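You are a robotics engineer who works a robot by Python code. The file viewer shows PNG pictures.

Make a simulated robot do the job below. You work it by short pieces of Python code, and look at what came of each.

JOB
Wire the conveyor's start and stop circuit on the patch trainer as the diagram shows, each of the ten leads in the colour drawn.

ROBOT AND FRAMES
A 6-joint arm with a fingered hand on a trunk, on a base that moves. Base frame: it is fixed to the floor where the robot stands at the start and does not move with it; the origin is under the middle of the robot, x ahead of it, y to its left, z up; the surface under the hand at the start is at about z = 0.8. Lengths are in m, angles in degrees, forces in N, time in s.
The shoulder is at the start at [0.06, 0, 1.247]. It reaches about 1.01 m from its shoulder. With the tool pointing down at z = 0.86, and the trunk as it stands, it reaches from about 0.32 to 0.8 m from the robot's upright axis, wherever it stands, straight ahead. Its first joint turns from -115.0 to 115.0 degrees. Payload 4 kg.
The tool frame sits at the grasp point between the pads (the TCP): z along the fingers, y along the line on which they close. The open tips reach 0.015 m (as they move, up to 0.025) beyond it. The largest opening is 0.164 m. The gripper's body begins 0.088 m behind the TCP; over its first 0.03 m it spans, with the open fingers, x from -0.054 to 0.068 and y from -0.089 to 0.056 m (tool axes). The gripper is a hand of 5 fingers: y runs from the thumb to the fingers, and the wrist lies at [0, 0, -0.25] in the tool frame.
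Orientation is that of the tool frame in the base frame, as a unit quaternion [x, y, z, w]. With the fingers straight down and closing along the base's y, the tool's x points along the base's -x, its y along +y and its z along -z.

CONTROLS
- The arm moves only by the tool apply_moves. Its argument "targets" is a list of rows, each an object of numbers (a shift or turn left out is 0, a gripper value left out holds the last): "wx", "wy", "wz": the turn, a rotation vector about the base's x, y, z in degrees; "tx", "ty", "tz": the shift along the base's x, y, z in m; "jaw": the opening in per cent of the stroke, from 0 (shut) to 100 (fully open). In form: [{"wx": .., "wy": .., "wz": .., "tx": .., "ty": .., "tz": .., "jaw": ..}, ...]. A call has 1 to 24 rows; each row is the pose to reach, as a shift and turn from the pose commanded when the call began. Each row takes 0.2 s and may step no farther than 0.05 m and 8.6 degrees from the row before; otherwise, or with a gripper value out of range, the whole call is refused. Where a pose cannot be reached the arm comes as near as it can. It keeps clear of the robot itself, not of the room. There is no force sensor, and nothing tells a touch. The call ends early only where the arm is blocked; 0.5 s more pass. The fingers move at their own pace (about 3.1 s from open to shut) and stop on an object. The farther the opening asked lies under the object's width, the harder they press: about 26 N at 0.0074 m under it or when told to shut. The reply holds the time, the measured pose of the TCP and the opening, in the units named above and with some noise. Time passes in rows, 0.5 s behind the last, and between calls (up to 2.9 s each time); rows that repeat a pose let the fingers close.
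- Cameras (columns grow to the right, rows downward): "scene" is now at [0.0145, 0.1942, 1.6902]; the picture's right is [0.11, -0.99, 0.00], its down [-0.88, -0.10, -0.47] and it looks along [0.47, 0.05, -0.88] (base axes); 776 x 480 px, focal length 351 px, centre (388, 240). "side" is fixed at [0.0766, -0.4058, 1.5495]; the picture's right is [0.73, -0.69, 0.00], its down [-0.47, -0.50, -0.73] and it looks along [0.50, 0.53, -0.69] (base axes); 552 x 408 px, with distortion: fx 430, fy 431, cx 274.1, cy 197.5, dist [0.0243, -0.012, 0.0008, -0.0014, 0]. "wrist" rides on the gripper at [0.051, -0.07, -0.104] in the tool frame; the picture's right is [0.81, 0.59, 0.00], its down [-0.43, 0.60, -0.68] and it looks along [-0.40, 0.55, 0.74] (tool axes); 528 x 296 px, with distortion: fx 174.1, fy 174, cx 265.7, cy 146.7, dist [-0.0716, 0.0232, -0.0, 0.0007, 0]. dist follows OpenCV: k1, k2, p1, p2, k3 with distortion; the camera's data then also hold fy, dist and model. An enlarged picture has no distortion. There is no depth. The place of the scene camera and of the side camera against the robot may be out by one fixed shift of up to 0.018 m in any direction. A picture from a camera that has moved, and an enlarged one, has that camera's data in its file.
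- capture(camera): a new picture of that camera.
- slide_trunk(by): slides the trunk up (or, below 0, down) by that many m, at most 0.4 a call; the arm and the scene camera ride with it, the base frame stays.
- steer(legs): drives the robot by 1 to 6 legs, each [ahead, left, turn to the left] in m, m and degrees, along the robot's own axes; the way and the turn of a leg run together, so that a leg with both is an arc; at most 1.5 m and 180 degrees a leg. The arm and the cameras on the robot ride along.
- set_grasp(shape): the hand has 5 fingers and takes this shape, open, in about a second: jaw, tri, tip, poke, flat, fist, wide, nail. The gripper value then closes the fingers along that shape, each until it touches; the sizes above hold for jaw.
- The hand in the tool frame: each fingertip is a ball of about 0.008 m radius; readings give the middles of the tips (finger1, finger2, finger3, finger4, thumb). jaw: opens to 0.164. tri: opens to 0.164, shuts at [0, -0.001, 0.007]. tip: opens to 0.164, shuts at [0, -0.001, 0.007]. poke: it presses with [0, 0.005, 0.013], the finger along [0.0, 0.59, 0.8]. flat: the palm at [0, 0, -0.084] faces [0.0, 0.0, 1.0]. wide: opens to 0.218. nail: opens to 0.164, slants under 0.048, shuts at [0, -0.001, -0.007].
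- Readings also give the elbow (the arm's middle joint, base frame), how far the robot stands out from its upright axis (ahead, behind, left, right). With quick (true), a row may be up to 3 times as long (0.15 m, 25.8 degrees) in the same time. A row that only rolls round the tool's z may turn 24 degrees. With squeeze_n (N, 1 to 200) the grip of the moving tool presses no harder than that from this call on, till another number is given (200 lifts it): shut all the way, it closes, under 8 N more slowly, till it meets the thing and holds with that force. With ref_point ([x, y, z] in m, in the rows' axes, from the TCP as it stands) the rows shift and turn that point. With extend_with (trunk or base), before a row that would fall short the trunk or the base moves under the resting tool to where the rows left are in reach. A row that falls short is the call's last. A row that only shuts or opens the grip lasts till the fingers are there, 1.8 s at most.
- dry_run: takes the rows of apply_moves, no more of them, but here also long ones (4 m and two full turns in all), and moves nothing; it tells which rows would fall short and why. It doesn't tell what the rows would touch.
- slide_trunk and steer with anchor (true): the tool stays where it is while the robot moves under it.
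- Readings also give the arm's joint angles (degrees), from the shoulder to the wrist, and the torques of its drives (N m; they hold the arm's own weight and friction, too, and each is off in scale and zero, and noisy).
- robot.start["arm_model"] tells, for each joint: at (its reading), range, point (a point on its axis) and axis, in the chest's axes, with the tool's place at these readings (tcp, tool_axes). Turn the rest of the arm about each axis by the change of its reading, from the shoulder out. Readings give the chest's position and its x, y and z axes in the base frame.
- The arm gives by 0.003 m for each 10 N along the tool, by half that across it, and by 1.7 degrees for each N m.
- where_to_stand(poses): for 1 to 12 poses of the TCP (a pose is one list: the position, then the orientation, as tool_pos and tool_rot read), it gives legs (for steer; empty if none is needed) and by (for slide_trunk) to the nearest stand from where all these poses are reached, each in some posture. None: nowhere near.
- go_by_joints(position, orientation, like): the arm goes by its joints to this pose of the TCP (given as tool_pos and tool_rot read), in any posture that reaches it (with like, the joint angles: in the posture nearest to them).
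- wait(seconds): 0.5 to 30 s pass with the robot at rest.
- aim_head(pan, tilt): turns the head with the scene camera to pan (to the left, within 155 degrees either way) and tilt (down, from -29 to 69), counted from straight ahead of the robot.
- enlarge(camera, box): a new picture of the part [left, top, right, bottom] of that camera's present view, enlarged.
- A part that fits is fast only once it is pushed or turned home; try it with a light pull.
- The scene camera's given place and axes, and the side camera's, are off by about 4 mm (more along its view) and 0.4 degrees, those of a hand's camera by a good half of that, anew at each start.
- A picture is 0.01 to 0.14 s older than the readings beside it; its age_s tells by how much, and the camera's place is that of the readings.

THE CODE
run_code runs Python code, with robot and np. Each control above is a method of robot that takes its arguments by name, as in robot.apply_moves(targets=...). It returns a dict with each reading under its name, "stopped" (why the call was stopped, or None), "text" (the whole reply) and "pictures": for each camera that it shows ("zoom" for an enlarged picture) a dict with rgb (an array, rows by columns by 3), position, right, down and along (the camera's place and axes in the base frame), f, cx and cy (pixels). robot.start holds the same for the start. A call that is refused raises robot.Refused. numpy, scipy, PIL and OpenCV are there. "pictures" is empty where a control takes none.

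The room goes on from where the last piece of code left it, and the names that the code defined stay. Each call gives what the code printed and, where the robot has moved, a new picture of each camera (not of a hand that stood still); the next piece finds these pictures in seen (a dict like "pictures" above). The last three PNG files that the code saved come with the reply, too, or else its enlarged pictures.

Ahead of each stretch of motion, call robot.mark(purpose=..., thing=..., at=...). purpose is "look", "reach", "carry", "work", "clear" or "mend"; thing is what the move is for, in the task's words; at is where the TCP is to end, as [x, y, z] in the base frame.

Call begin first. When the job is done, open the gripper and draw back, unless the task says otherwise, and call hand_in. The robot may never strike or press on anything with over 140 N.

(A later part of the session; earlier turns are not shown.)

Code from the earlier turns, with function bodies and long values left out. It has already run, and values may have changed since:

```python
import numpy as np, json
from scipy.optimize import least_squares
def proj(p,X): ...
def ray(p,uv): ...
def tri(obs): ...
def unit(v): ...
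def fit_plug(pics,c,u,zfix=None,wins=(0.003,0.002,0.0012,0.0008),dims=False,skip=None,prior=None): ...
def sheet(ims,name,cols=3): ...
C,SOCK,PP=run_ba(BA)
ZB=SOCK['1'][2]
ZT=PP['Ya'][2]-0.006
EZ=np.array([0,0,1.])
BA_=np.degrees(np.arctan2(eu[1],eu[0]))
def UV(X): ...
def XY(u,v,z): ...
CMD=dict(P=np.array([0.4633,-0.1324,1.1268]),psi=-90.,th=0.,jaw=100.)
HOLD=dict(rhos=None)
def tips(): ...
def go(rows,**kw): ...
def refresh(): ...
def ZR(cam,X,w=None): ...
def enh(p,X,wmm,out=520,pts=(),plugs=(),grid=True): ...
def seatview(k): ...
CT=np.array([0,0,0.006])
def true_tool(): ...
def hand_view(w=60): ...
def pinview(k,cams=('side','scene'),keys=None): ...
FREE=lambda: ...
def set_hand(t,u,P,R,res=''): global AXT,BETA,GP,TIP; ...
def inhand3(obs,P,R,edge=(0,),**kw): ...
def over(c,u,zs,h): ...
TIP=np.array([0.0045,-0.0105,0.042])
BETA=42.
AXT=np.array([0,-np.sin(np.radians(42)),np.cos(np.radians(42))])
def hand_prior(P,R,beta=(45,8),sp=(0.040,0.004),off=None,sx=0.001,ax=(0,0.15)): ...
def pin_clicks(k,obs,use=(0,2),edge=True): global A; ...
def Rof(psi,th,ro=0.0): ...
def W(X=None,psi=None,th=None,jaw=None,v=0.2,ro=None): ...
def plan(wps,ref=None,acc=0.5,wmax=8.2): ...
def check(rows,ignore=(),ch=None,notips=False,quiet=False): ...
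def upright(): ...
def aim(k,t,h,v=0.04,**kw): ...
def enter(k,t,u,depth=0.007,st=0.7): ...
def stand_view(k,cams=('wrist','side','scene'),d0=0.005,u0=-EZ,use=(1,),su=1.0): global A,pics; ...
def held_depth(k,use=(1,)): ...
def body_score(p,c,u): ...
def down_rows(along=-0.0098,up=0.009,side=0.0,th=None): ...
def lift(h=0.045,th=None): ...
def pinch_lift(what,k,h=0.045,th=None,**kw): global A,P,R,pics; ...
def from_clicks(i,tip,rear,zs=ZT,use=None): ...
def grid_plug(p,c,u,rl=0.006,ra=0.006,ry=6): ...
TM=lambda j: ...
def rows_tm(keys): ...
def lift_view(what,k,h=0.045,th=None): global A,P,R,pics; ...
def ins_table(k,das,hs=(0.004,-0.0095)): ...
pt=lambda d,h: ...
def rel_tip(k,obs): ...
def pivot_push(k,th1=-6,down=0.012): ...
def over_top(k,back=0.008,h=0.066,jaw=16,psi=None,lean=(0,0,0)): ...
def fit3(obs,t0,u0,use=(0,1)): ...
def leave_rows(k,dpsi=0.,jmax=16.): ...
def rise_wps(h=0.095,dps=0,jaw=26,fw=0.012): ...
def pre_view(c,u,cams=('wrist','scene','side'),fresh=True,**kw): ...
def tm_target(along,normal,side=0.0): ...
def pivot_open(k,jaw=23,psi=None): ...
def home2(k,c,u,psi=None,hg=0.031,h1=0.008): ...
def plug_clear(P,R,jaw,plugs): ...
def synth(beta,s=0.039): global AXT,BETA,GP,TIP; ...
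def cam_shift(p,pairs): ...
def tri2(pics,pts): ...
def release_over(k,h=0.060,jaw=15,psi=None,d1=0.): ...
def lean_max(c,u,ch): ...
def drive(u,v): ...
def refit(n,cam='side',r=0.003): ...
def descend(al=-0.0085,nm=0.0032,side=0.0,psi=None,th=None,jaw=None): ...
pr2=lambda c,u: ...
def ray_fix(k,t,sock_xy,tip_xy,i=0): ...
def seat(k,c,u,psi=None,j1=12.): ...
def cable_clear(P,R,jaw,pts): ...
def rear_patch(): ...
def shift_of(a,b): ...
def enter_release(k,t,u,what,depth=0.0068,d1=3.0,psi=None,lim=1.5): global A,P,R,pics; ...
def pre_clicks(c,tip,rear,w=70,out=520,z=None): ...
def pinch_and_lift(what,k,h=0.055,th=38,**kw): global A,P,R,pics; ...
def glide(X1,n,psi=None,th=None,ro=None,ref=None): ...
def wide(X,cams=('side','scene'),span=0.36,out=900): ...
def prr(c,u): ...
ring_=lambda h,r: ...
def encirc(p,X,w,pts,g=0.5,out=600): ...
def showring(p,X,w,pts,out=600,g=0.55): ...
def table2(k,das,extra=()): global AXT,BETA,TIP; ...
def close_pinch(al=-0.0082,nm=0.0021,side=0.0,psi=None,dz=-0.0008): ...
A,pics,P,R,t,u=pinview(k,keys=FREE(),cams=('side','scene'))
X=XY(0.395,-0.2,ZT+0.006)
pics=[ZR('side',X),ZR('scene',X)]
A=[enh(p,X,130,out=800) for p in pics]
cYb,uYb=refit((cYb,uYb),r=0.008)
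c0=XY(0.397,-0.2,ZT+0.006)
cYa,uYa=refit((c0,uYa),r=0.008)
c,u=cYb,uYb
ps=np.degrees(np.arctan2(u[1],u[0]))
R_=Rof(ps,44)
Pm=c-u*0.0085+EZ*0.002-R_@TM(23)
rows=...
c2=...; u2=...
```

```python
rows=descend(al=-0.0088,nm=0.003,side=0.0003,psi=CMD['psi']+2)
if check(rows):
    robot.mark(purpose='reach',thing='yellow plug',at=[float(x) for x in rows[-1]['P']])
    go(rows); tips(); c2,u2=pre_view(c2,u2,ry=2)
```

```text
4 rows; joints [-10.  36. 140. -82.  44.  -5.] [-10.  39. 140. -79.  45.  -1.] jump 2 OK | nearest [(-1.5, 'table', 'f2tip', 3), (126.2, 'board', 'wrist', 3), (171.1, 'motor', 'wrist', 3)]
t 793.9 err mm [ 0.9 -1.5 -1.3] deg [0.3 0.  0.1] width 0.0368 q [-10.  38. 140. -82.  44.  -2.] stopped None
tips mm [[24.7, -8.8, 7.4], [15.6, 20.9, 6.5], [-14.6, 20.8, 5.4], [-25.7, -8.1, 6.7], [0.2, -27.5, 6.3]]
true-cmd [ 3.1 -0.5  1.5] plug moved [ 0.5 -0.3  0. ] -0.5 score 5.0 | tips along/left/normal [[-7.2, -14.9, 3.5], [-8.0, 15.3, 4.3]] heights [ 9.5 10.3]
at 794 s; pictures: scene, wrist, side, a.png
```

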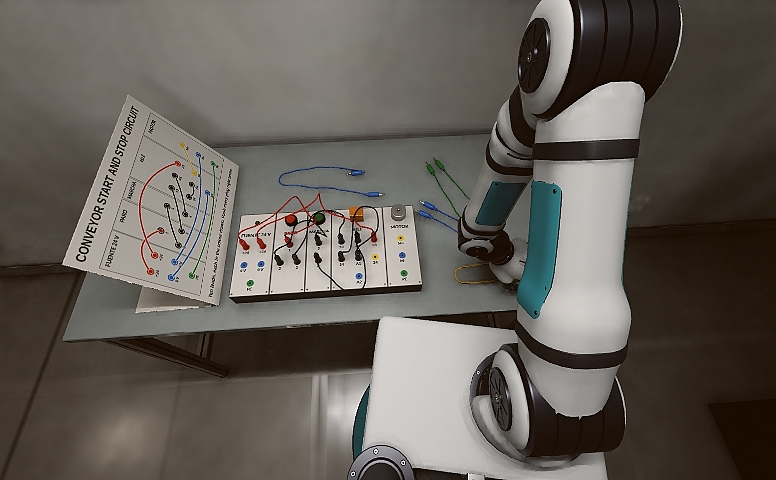

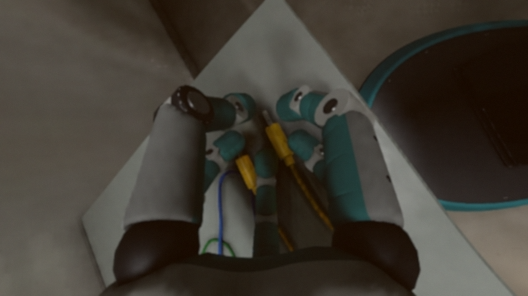

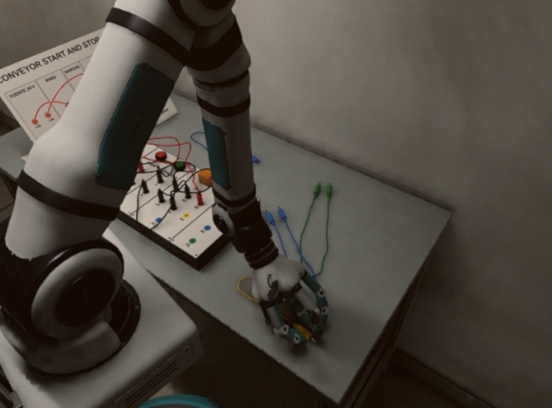

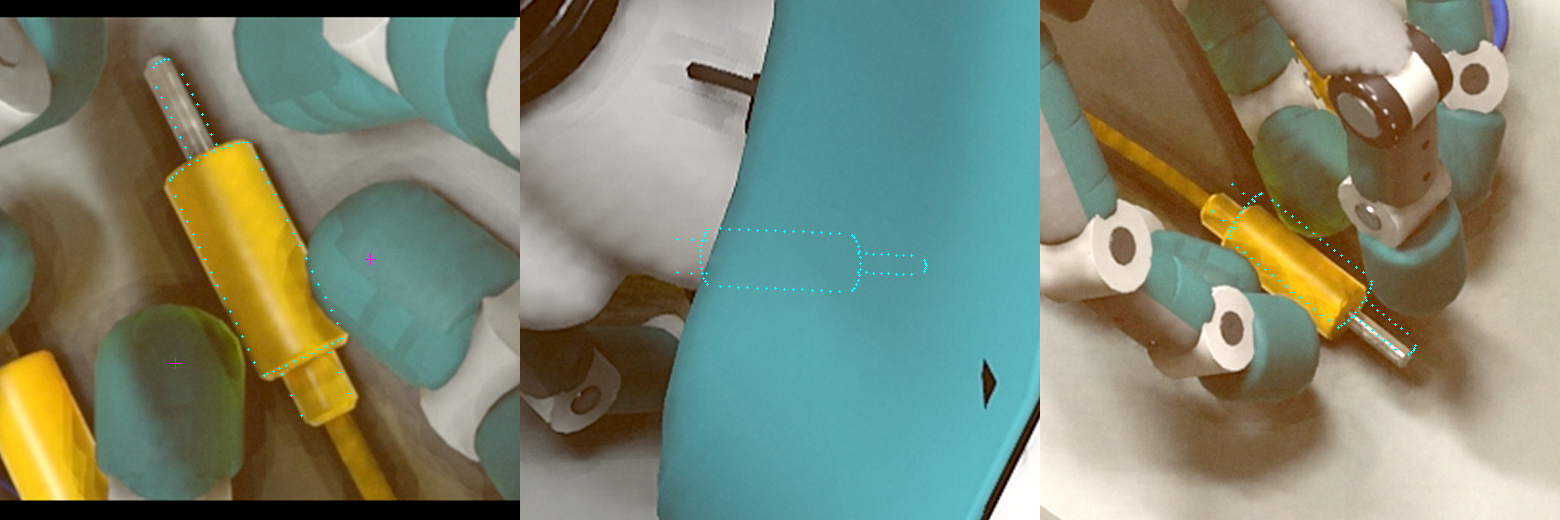

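```python
def pinch_and_lift(what,k,h=0.055,th=38,gap=0.0228,**kw):
    global A,pics,P,R
    rows=close_pinch(**kw)
    if check(rows):
        go(rows,squeeze_n=10); T=tips()
        if T[1][0]-T[2][0]>gap: lift_view(what,k,h=h,th=th)
        else: print('NOT LIFTED'); A,pics,P,R=hand_view()
pinch_and_lift('yellow plug','24',h=0.045,side=0.0,al=-0.0082,nm=0.0019,dz=-0.002)
```

```text
6 rows; joints [-12.  40. 138. -82.  44.  -1.] [-11.  42. 139. -82.  44.   1.] jump 2 OK | nearest [(-5.5, 'table', 'f2tip', 4), (111.0, 'board', 'wrist', 4), (158.7, 'motor', 'wrist', 4)]
t 795.7 err mm [ 0.8 -1.9  0.6] deg [ 0.3 -0.1  0.2] width 0.024 q [-12.  41. 139. -82.  44.  -0.] stopped None
tips mm [[8.4, -3.9, 1.1], [12.3, 7.0, 2.9], [-11.9, 6.5, 3.0], [-9.0, -4.7, 0.9], [-0.1, -14.5, 2.8]]
tips mm [[8.4, -3.9, 1.1], [12.3, 7.0, 2.9], [-11.9, 6.5, 3.0], [-9.0, -4.7, 0.9], [-0.1, -14.5, 2.8]]
t 797.0 err mm [ 0.8 -0.8 -0.3] deg [ 0.  -0.1  0.2] width 0.0199 q [ -8.  28. 144. -76.  39. -12.] stopped None
tips mm [[7.6, -2.8, 0.7], [11.9, 8.2, 4.3], [-11.3, 7.4, 3.5], [-6.1, -4.1, 0.6], [0.2, -12.7, 4.3]]
at 797 s; pictures: scene, wrist, side, a.png
```

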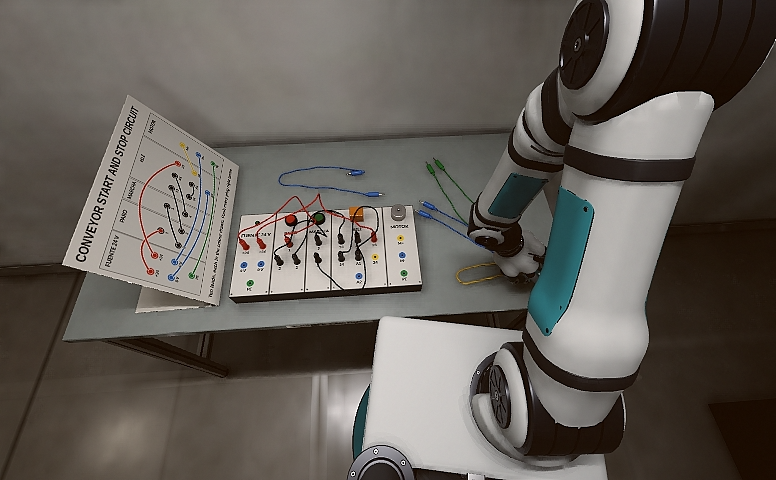

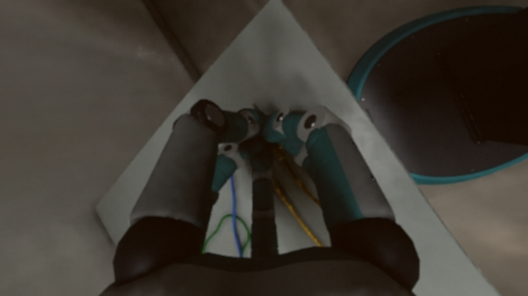

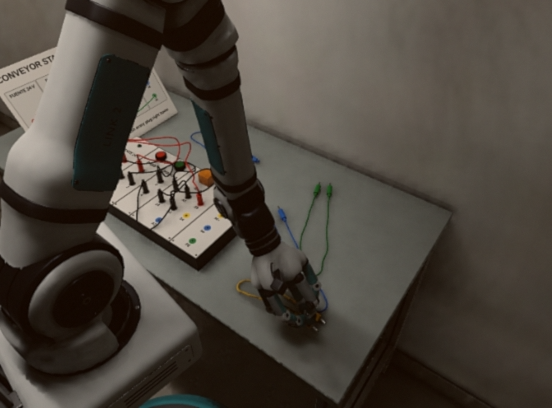

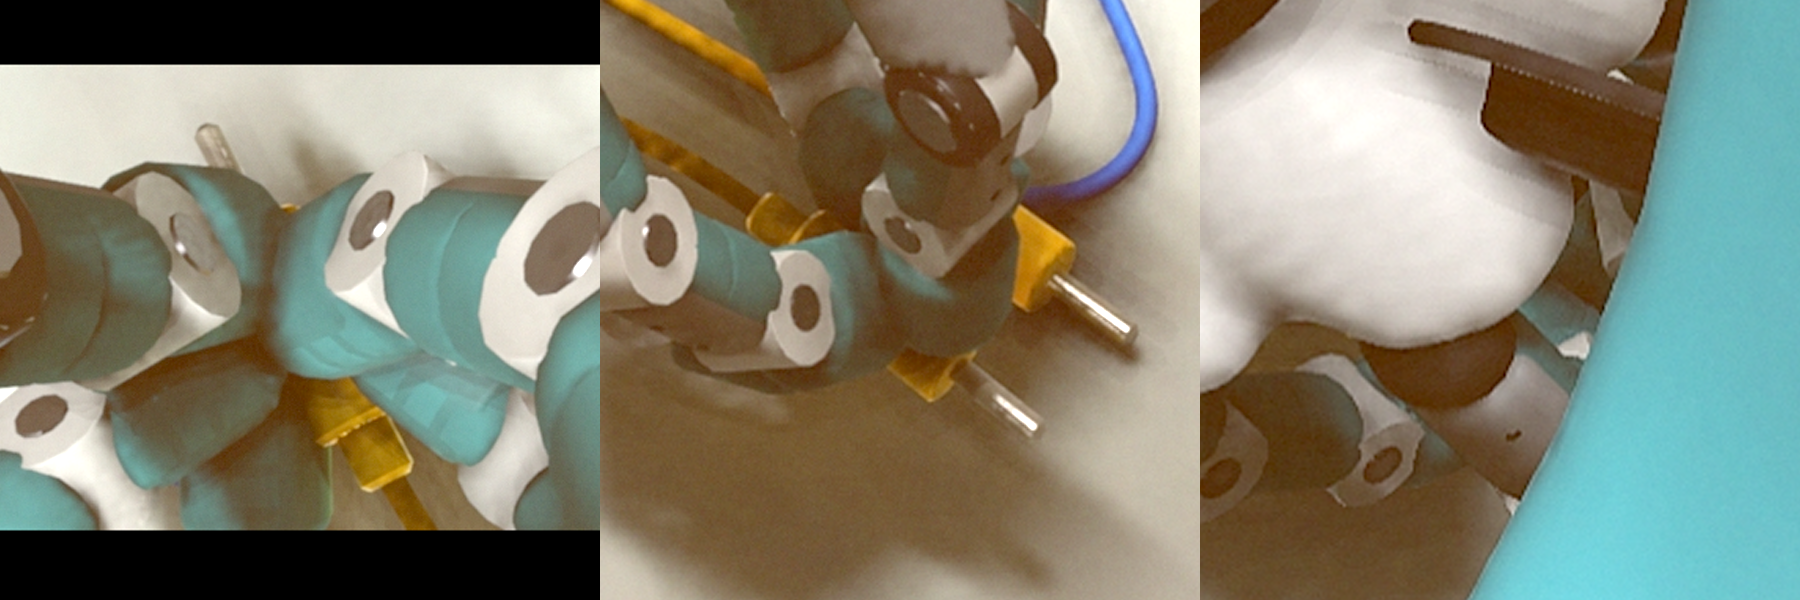

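```python
t,u=inhand3([(0,(205,126),0),(0,(389,481),0.053)],P,R,edge=(),beta=(49,3),sp=(0.040,0.002),ax=(0,0.1))
RE=TIP-AXT*0.053
k='24'; S_=SOCK[k]; o=upright(); o['th']=max(o['th'],-47.5); o['ro']*=0.5; ps=BA_+180+106-360
wps=[W(XY(0.41,-0.19,ZB+0.035),psi=-76,th=10,v=0.14),
     W(XY(0.44,-0.05,ZB+0.065),psi=-66,th=-26,v=0.16),
     W(XY(0.43,0.11,ZB+0.06),psi=ps,th=o['th']+3,ro=o['ro'],v=0.13),
     W(S_+EZ*0.036,th=o['th'],v=0.07),W(S_+EZ*0.012,v=0.05)]
rows=plan(wps,ref=TIP)
if check(rows):
    robot.mark(purpose='carry',thing='yellow plug to socket 24',at=[float(x) for x in rows[-1]['P']])
    go(rows); tips()
    A,pics,P,R,t,u=pinview(k,keys=FREE(),cams=('side','scene'))
    wide(XY(0.42,0.04,ZB+0.02),span=0.42)
```

```text
tip [ -0.2 -18.3  30.7] axis [-0.013 -0.756  0.655] beta 49.1 pinch from tip 37.2 off axis 3.1 thumb behind tip 21.5 [ 0.01  0.02 -0.03 -0.04 -0.03 -0.07 -0.03 -0.28  0.01]
22 rows; joints [ -12.   12.  127.  -72.   25. -157.] [  8.  35. 144.  61.  58. -21.] jump 26 OK | nearest [(18.2, 'plug 23', 'f4', 21), (21.8, 'board', 'f5', 21), (30.5, 'plug A1b', 'f3tip', 21)]
t 802.4 err mm [ 1.2 -1.7 -1.3] deg [ 0.2 -0.1  0. ] width 0.019 q [ -12.   34.  127.   61.   55. -157.] stopped None
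tips mm [[7.6, -2.8, 0.7], [12.5, 8.0, 5.2], [-11.3, 7.4, 3.5], [-7.0, -3.4, 2.1], [0.2, -12.7, 4.3]]
wrist M+(3.9,5.5|8.5,48) M-(1.5,5.1|8.5,48)
 -> [ 0.   -3.42 -0.67 -0.18 -0.03  0.  ] rms 0.09
true-cmd [ 0.4 -0.6 -1.2] tip-socket [ 0.3  -0.46 10.83] axis [ 0.0167 -0.0186 -0.9997]
at 807 s; pictures: scene, wrist, side, a.png, w.png
```

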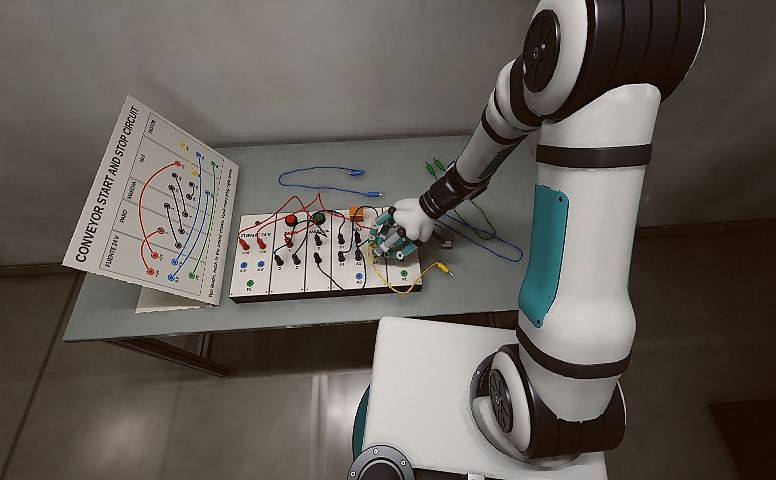

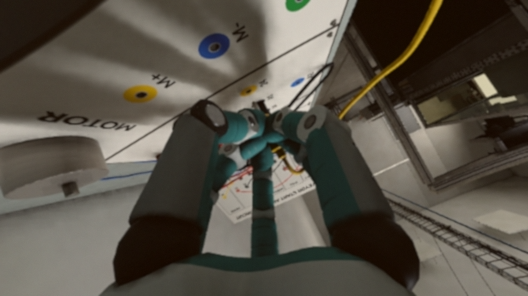

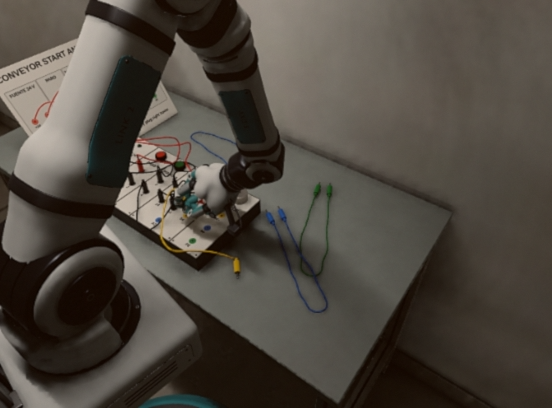

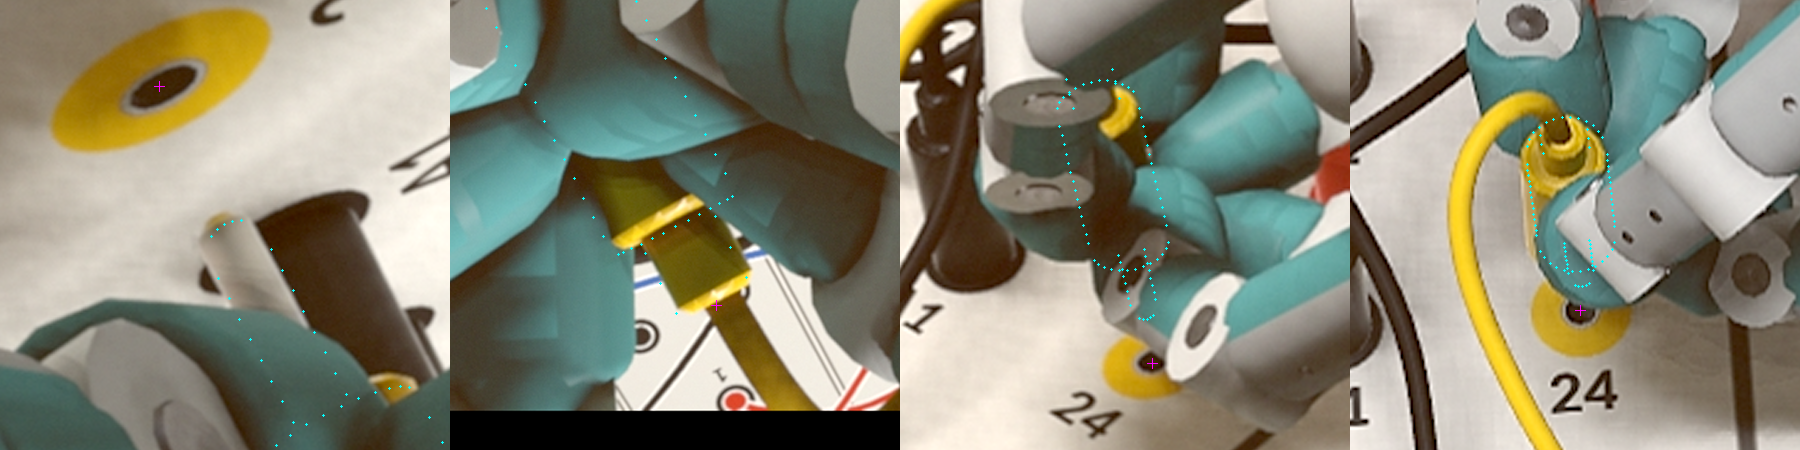

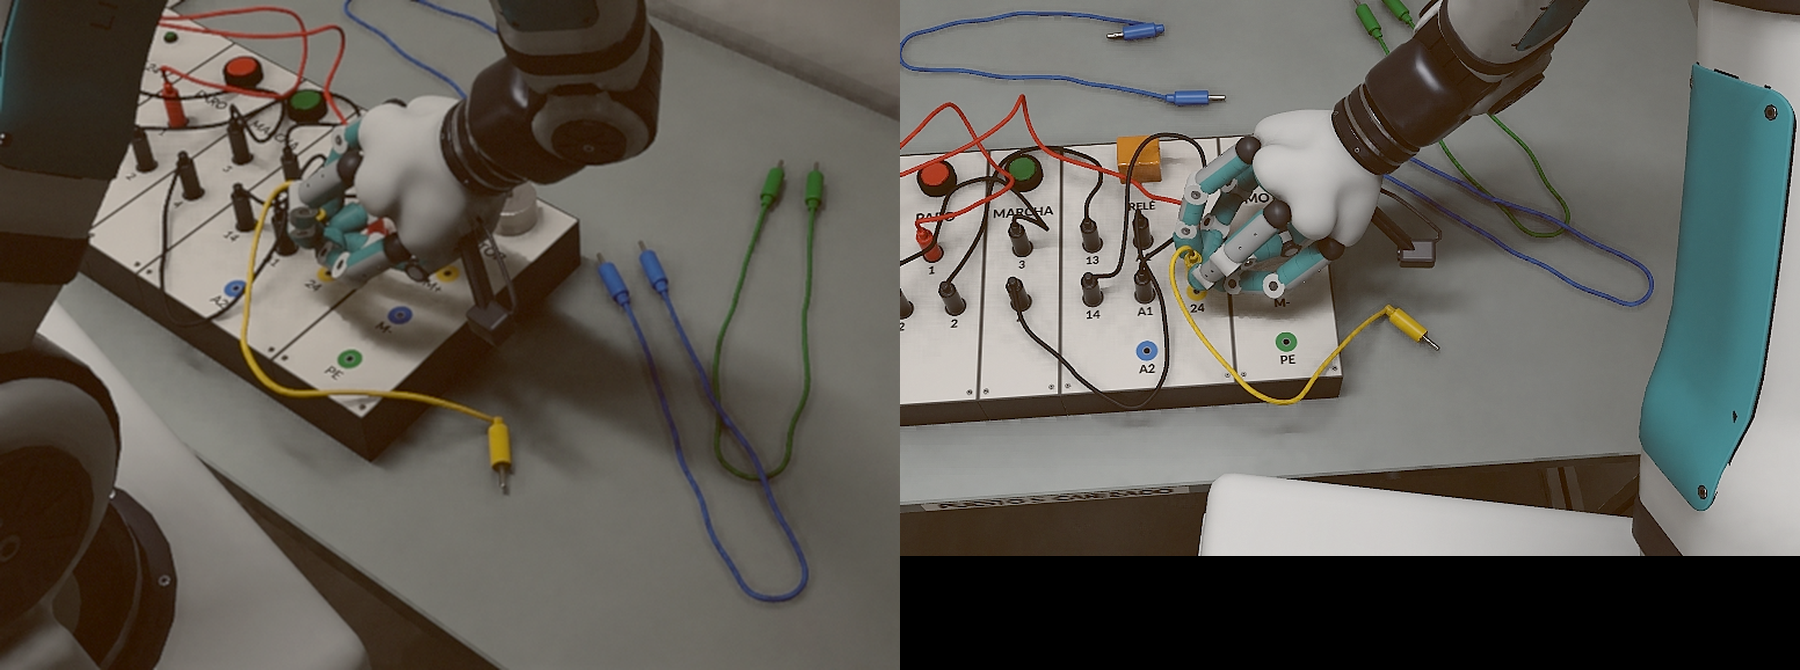

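```python
t,u=pin_clicks(k,[(0,(217,214),0),(1,(266,291),0.053),(3,(212,131),0.053)],use=(0,1,3),edge=False)
print(upright())
```

```text
tip [ -0.4 -19.   31.4] axis [-0.018 -0.758  0.651] beta 49.3 pinch from tip 37.8 off axis 3.1 thumb behind tip 22.4 [ 0.   -0.   -0.22  0.3  -0.    0.38  0.01 -0.01 -0.02 -0.11  0.  ]
tip-socket [ 0.43 -0.3   9.86] [ 0.023 -0.02  -1.   ]
{'th': np.float64(-49.343011614759426), 'ro': -1.0561238978675929}
at 807 s; pictures: a.png
```

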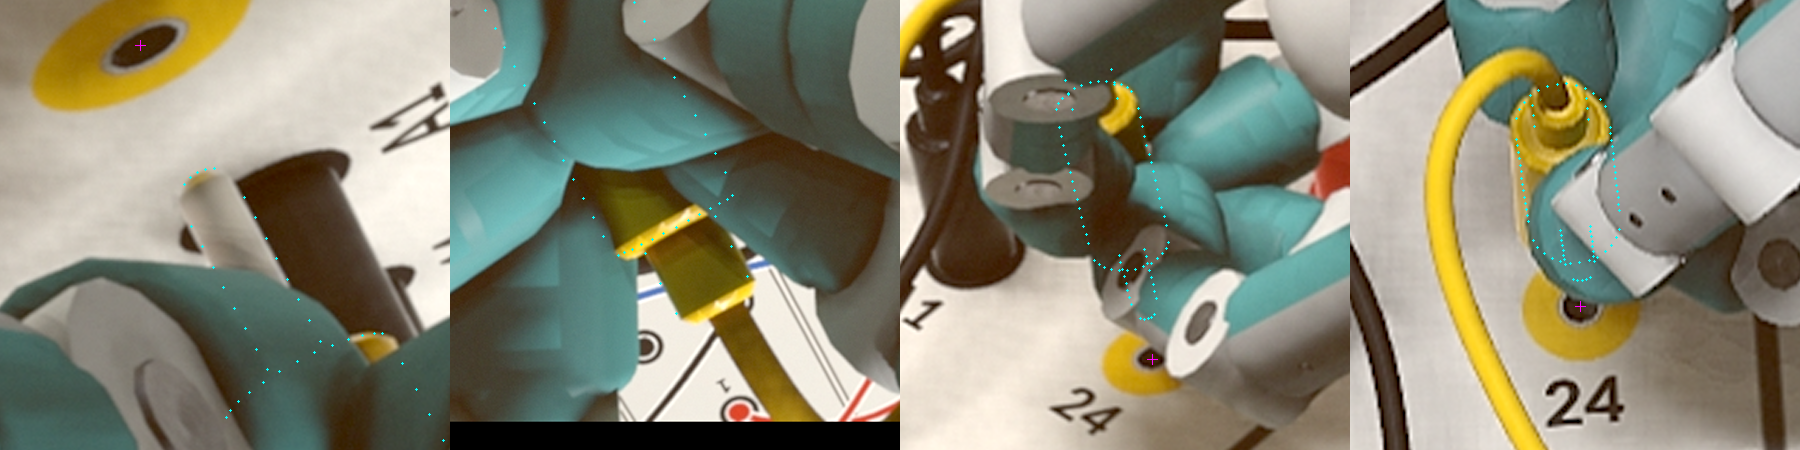

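```python
pk_=pics; Ak=A
B=enh(pics[3],t-u*0.03,40,out=600,plugs=[(t-u*0.0305,u)],pts=[S_])
X=XY(0.39,-0.03,ZT+0.01); pt_=[ZR('side',X),ZR('scene',X)]; At=[enh(p,X,120,out=600) for p in pt_]
sheet([B[0]]+[a[0] for a in At],'a.png')
```

```text
at 809 s; pictures: a.png
```

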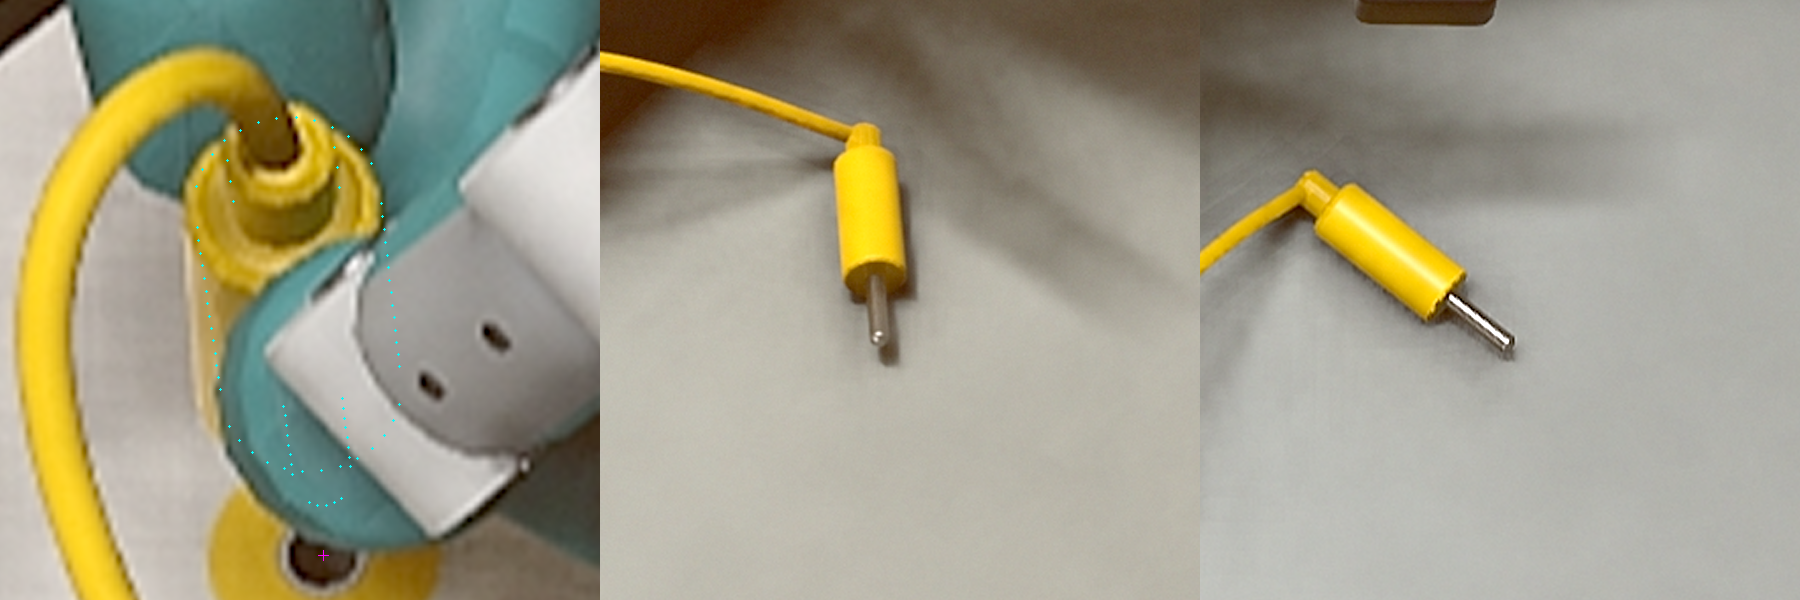

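```python
def edge_solve(pts,edges,t0,u0,wp=1.0):
    """pts: (pic,pixel,s); edges: (pic,pixel) on the body's outline; the outline's blur is a free width"""
    def f(x):
        t=t0+x[:3]*1e-3; u=unit(u0+np.array([x[3],x[4],0])*0.02); r=[]
        for p,q,s in pts:
            o_,d=ray(p,q); e=t-u*s-o_; e=(e-d*(e@d))*1e3; r+=list(e*(1.0 if s==0 else 0.6))
        for p,q in edges:
            o_,d=ray(p,q); n=unit(np.cross(d,u)); r.append((abs((t-o_)@n)*1e3-6-x[5])*wp)
        r.append((x[5]-0.2)*0.5); r+=list(hand_prior(P,R,beta=(BETA,10),sx=0.003)(t,u)*0.5)
        return np.array(r)
    s=least_squares(f,np.zeros(6)); t=t0+s.x[:3]*1e-3; u=unit(u0+np.array([s.x[3],s.x[4],0])*0.02); set_hand(t,u,P,R,(round(s.x[5],2),np.round(s.fun,2))); print('tip-socket uv',np.round(UV(t-S_)*1e3,2),np.round(UV(u),3)); return t,u
sh=proj(pk_[3],S_)[0]-B[1]((321,558))
t,u=edge_solve([(pk_[0],Ak[0][1]((196,172)),0),(pk_[1],Ak[1][1]((269,301)),0.053),(pk_[3],B[1]((281,150))+sh,0.053)],[(pk_[3],B[1](q)+sh) for q in ((185,205),(381,205),(189,300),(199,400))],t,u)
```

```text
tip [ -1.  -18.4  32.7] axis [-0.032 -0.741  0.671] beta 47.8 pinch from tip 38.5 off axis 3.5 thumb behind tip 23.4 (np.float64(0.45), array([-0.01,  0.05,  0.14,  0.13,  0.01, -0.17, -0.14,  0.04, -0.07, -0.08, -0.01,  0.15,  0.  ,  0.13,  0.  ,  0.  , -0.02, -0.04, -0.02]))
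tip-socket uv [0.56 1.11 9.33] [ 0.024  0.006 -1.   ]
at 809 s; pictures: none, as the robot has not moved
```

```python
o=upright(); rows=aim(k,t,0.004,th=-47.5,ro=o['ro'],v=0.03)
if check(rows):
    go(rows); tips(); A,pics,P,R,t,u=pinview(k,keys=FREE(),cams=('scene',))
    A[2]=enh(pics[2],t-u*0.03,40,out=600,plugs=[(t-u*0.0305,u)],pts=[S_]); sheet([a[0] for a in A],'a.png')
```

```text
1 rows; joints [ -12.   36.  126.   60.   55. -156.] [ -12.   36.  126.   60.   55. -156.] jump 2 OK | nearest [(15.7, 'plug 23', 'f4', 0), (16.5, 'board', 'f5', 0), (29.9, 'plug A1b', 'f3tip', 0)]
t 811.8 err mm [ 1.4 -0.5  0.2] deg [ 0.2  0.1 -0.2] width 0.019 q [ -12.   35.  126.   60.   55. -156.] stopped None
tips mm [[7.6, -2.8, 0.7], [12.5, 8.0, 5.2], [-11.3, 7.4, 3.5], [-7.0, -3.4, 2.1], [0.2, -12.7, 4.3]]
wrist M+(4.3,2.0|8.3,48) 24(2.5,2.9|8.1,48) M-(3.0,1.7|8.3,48) A2(1.3,3.3|8.0,47)
 -> [ 1.83 -3.14  0.81  0.2  -0.01 -0.05] rms 0.32
true-cmd [0.6 0.1 0.3] tip-socket [0.28 0.88 5.59] axis [ 0.0004  0.0035 -1.    ]
at 814 s; pictures: scene, wrist, side, a.png
```

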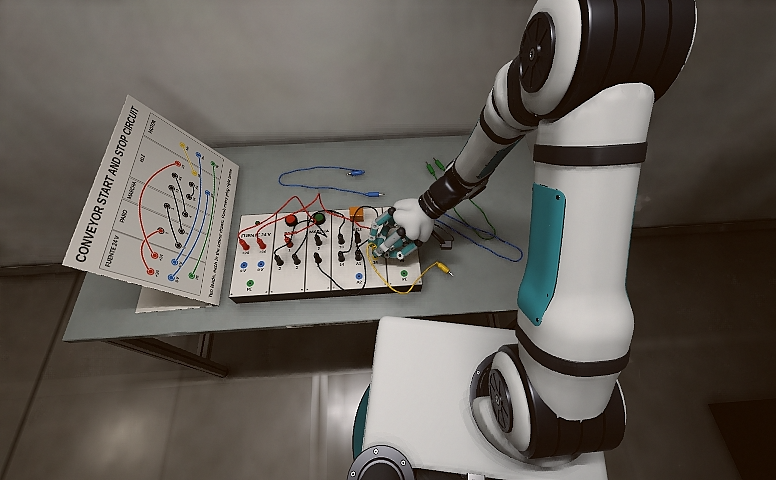

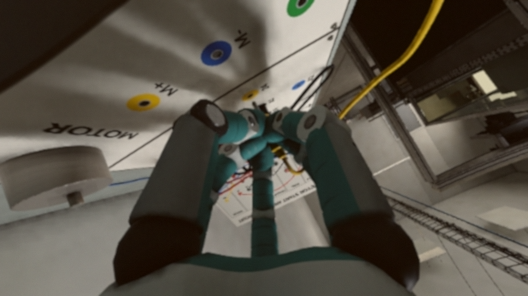

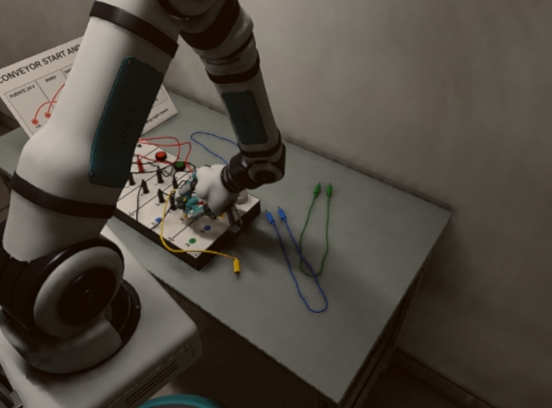

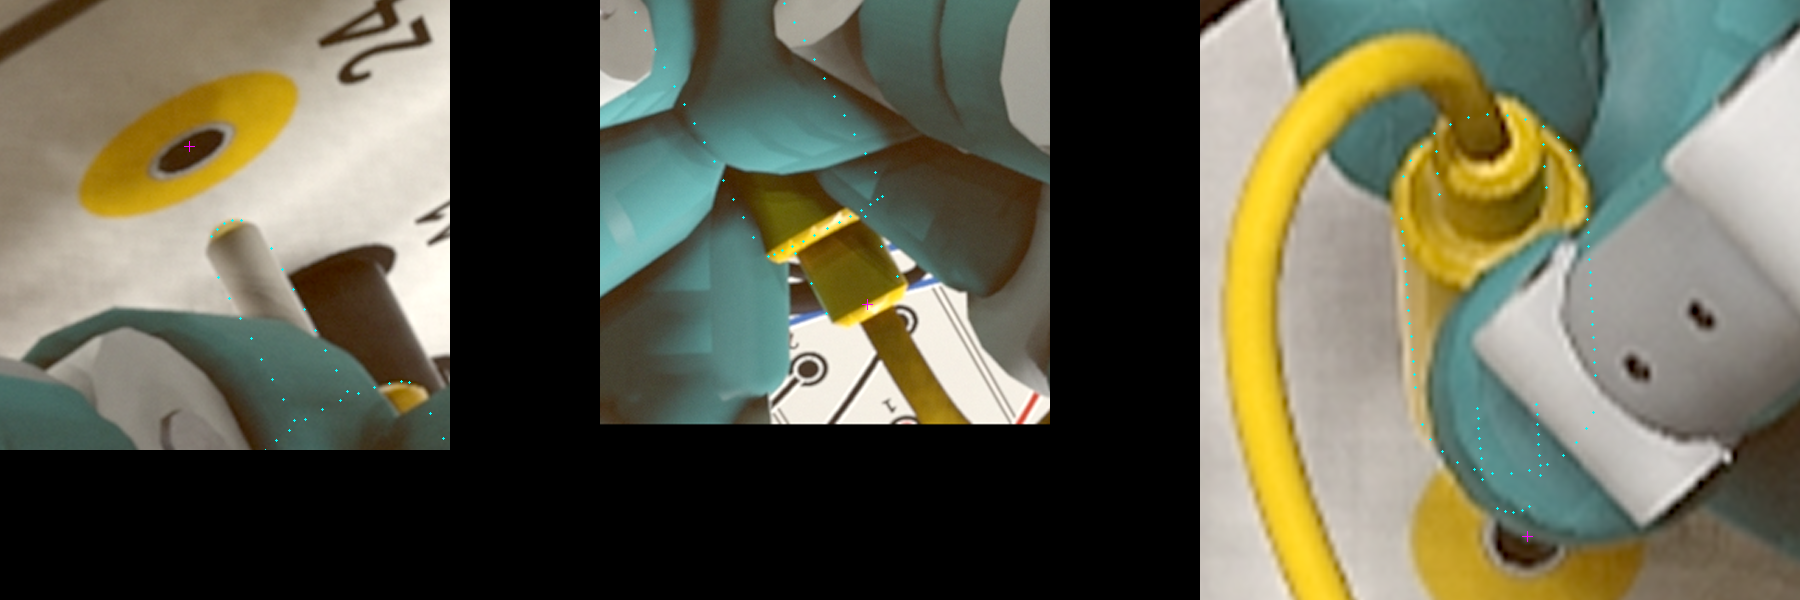

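```python
t2=ray_fix(k,t,(192,150),(225,223))
def enter_only(k,t,u,what,depth=0.0068):
    global A,pics,P,R
    a=rear_patch(); rows=enter(k,t,u,depth=depth)
    if not check(rows): return None
    robot.mark(purpose='work',thing=what+' into socket '+k,at=[float(x) for x in rows[-1]['P']]); go(rows); refresh()
    b=rear_patch(); s,v=shift_of(a,b); print('plug shift in the fingers (mm)',s,round(v,2)); tips()
    A,pics,P,R,t,u=pinview(k,keys=FREE(),cams=('side','scene')); return s,v
r_=enter_only(k,t2,u,'yellow plug',depth=0.0072)
rows=pivot_open(k,psi=BA_+180+88-360); check(rows)
```

```text
tip-socket uv [0.39 0.68 5.22]
5 rows; joints [ -12.   36.  125.   60.   54. -157.] [ -12.   38.  126.   61.   55. -156.] jump 1 OK | nearest [(4.1, 'board', 'f5', 4), (12.5, 'plug 23', 'f4', 4), (27.5, 'plug A1b', 'f3tip', 4)]
t 818.0 err mm [ 0.9 -0.5 -0.3] deg [ 0.4  0.2 -0. ] width 0.019 q [ -12.   37.  126.   61.   55. -157.] stopped None
plug shift in the fingers (mm) [0.3 0.7] 0.8
tips mm [[7.6, -2.8, 0.7], [11.2, 7.9, 4.3], [-11.3, 7.4, 3.5], [-7.0, -3.4, 2.1], [0.2, -12.7, 4.3]]
wrist M+(4.9,3.6|8.3,48) 24(2.7,4.8|8.0,30) M-(3.5,3.4|8.4,48) A2(1.5,5.7|8.1,41) PER(1.9,3.3|8.3,48)
 -> [ 2.55 -3.4  -0.69  0.18  0.03  0.08] rms 0.57
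true-cmd [ 0.5 -0.   1.1] tip-socket [-0.12  0.12 -6.01] axis [ 0.0004  0.0044 -1.    ]
14 rows; joints [ -40.   23.  127.    0.   27. -152.] [-15.  34. 131.  58.  48. -58.] jump 18 OK | nearest [(7.8, 'plug 23', 'f4', 13), (8.7, 'plug A1b', 'f2tip', 13), (9.1, 'board', 'f5tip', 0)]
at 822 s; pictures: scene, wrist, side, a.png
```

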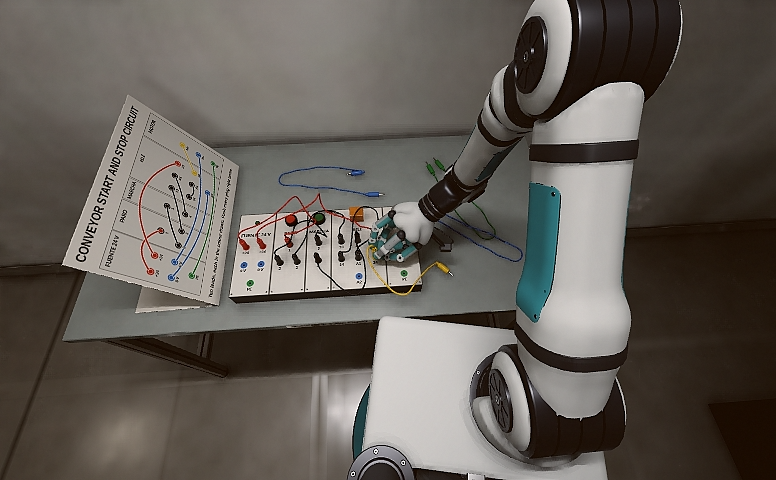

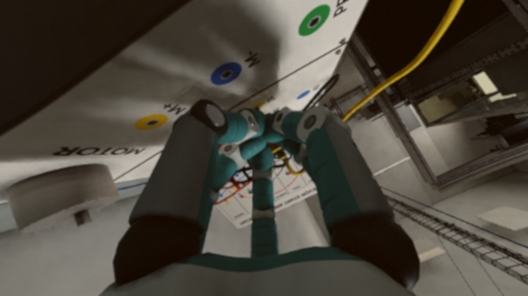

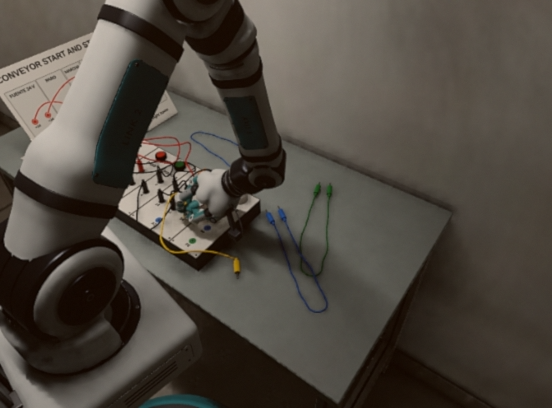

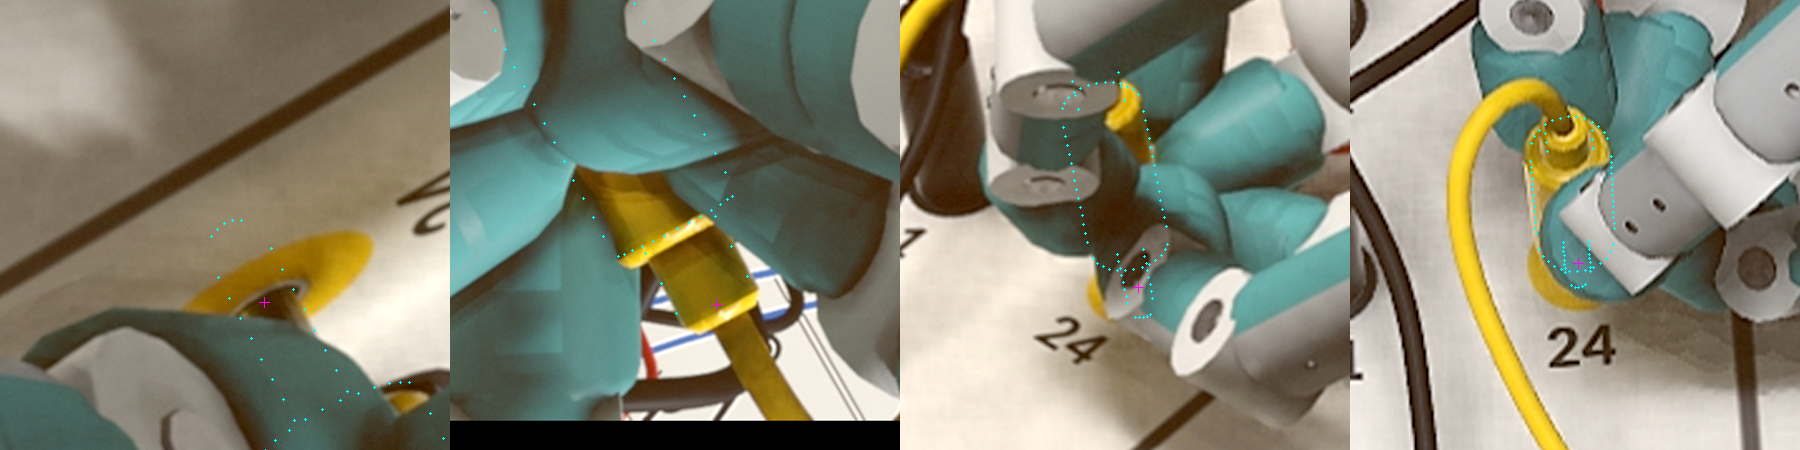

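```python
if check(rows):
    go(rows); HOLD['rhos']=None; tips(); c,u=stand_view(k,use=(0,2),su=0.3,d0=0.005)
```

```text
14 rows; joints [ -40.   23.  127.    0.   27. -152.] [-15.  34. 131.  58.  48. -58.] jump 18 OK | nearest [(7.8, 'plug 23', 'f4', 13), (8.7, 'plug A1b', 'f2tip', 13), (9.1, 'board', 'f5tip', 0)]
t 827.4 err mm [ 1.8 -1.5 -0.3] deg [ 0.1 -0.1 -0.3] width 0.0383 q [-40.  22. 130.   0.  28. -58.] stopped None
tips mm [[26.3, -7.7, 6.0], [15.9, 23.0, 6.7], [-16.3, 22.1, 7.3], [-26.5, -7.9, 6.0], [0.1, -26.5, 7.0]]
depth 5.9 axis [ 0.077  0.026 -0.997] [42, 46] 0.148
at 828 s; pictures: scene, wrist, side, a.png
```

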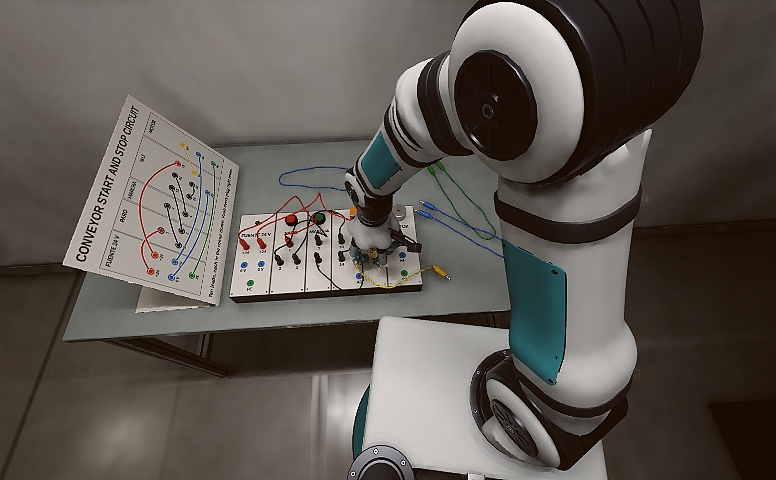

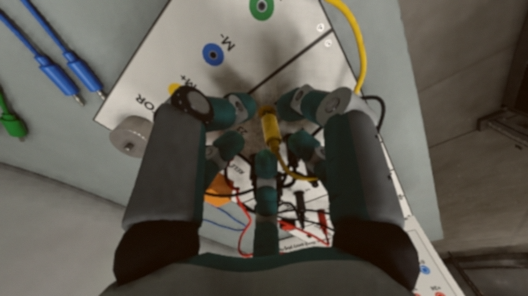

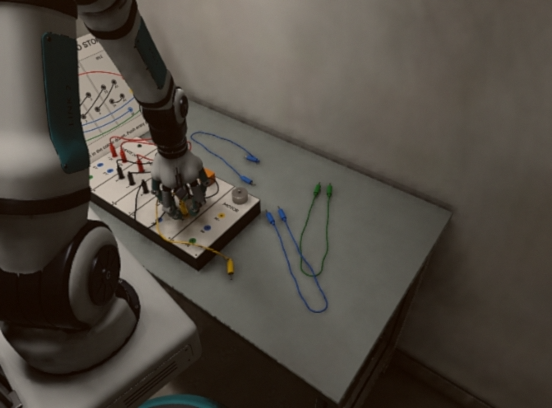

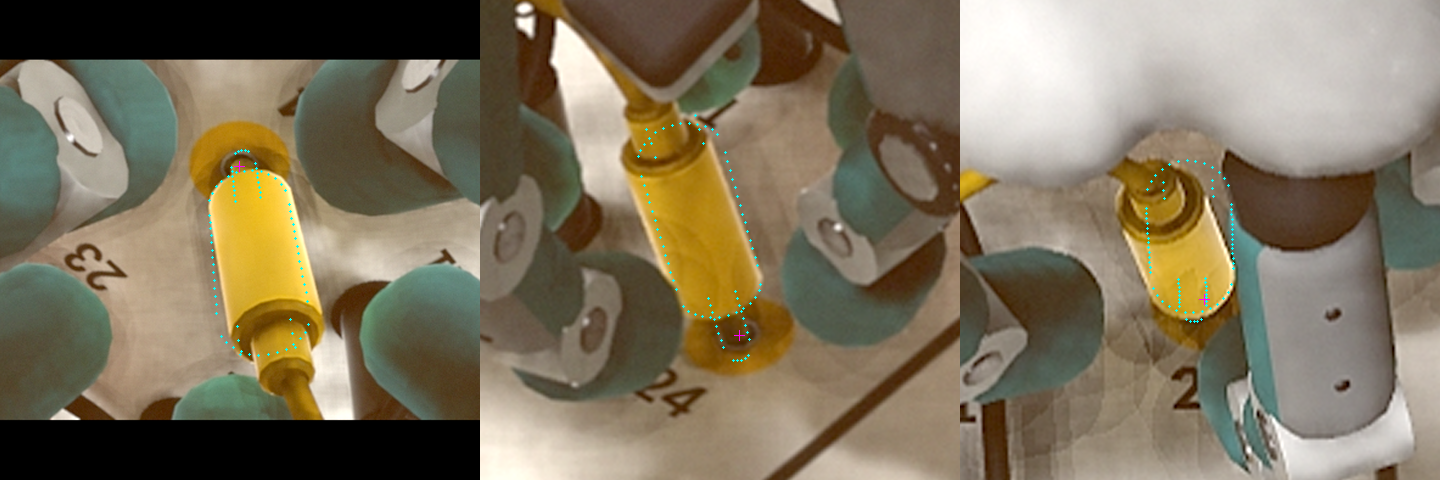

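```python
def refit_top(obs,use=(0,1,2)):
    global A
    tp,res=tri([(pics[i],A[i][1](xy)) for i,xy in obs]); print('top',np.round(UV(tp-S_)*1e3,1),np.round(np.array(res)*1e3,1)); u0=unit(S_-EZ*0.002-tp); c0=tp+u0*0.0225
    def prr(c,u):
        x=c+u*((S_[2]-0.002-c[2])/u[2]); return np.concatenate([(x-S_)[:2]*1e3*0.5,(c-u*0.0225-tp)*1e3*0.15])
    c,u,info=fit_plug([pics[i] for i in use],c0,u0,wins=(0.0012,0.0008),prior=prr); print('depth',round((S_-(c+u*0.0305))@-u*1e3,1),np.round(UV(u),3),info['n'],info['med'])
    A=[enh(p,S_+EZ*0.02,70,out=480,plugs=[(c,u)],pts=[S_]) for p in pics]; sheet([a[0] for a in A],'a.png'); return c,u
c,u=refit_top([(0,(287,376)),(1,(168,110)),(2,(194,190))])
rows=home2(k,c,u); check(rows)
print(np.round(UV(true_tool()[0]+true_tool()[1]@CT-S_)*1e3,1))
```

```text
top [-3.5  5.9 45.5] [0.7 0.1 0.7]
depth 6.7 [ 0.053 -0.133 -0.99 ] [56, 57, 46] 0.152
12 rows; joints [-41.  23. 129.   0.  25. -58.] [-40.  26. 129.   0.  28. -58.] jump 1 OK | nearest [(-1.3, 'board', 'f1tip', 11), (3.8, 'plug 23', 'f4', 11), (6.6, 'plug A1b', 'f2', 11)]
[ 0.2 -0.5 31.6]
at 828 s; pictures: a.png
```

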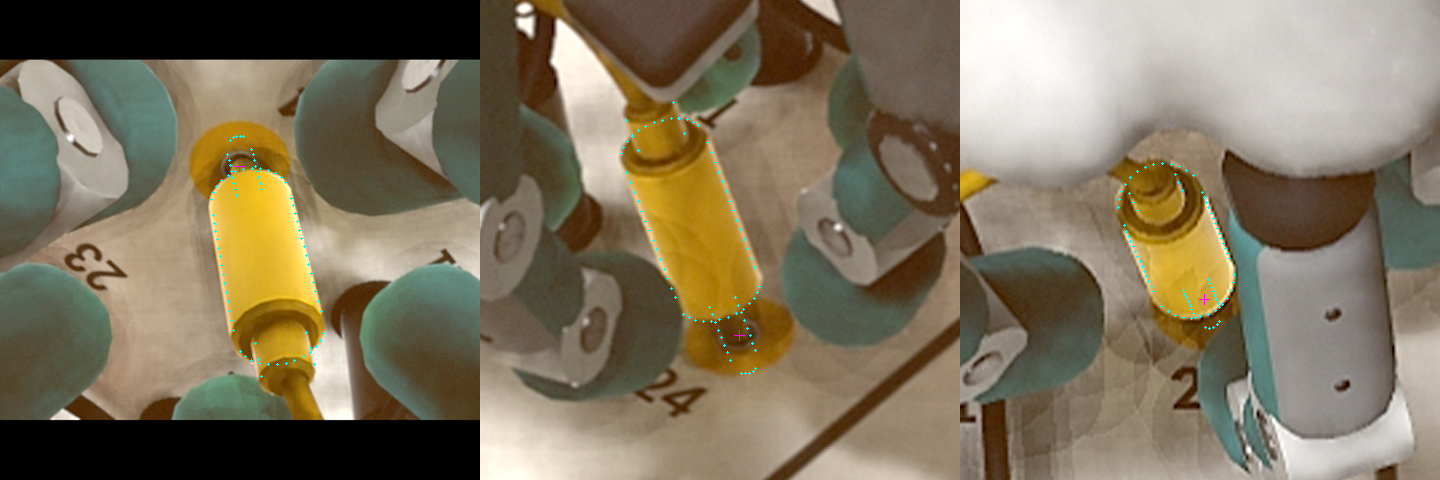

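```python
if check(rows):
    go(rows,squeeze_n=200); tips(); r_=seatview(k)
    wide(XY(0.42,0.04,ZB+0.0),span=0.36)
```

```text
12 rows; joints [-41.  23. 129.   0.  25. -58.] [-40.  26. 129.   0.  28. -58.] jump 1 OK | nearest [(-1.3, 'board', 'f1tip', 11), (3.8, 'plug 23', 'f4', 11), (6.6, 'plug A1b', 'f2', 11)]
t 831.8 err mm [ 0.9 -0.7 10.4] deg [ 0.3 -0.4 -0.2] width 0.0049 q [-40.  24. 130.   0.  26. -58.] stopped None
tips mm [[9.8, -3.1, 6.0], [6.7, 8.5, 7.1], [-7.3, 8.4, 6.6], [-9.8, -3.4, 6.9], [-0.7, -10.2, 6.9]]
tips over socket [[-10.1, -1.9, 20.5], [-6.6, 9.6, 19.5], [7.4, 8.9, 20.0], [9.4, -3.0, 19.7], [0.1, -9.4, 19.6]]
at 832 s; pictures: scene, wrist, side, a.png, w.png
```

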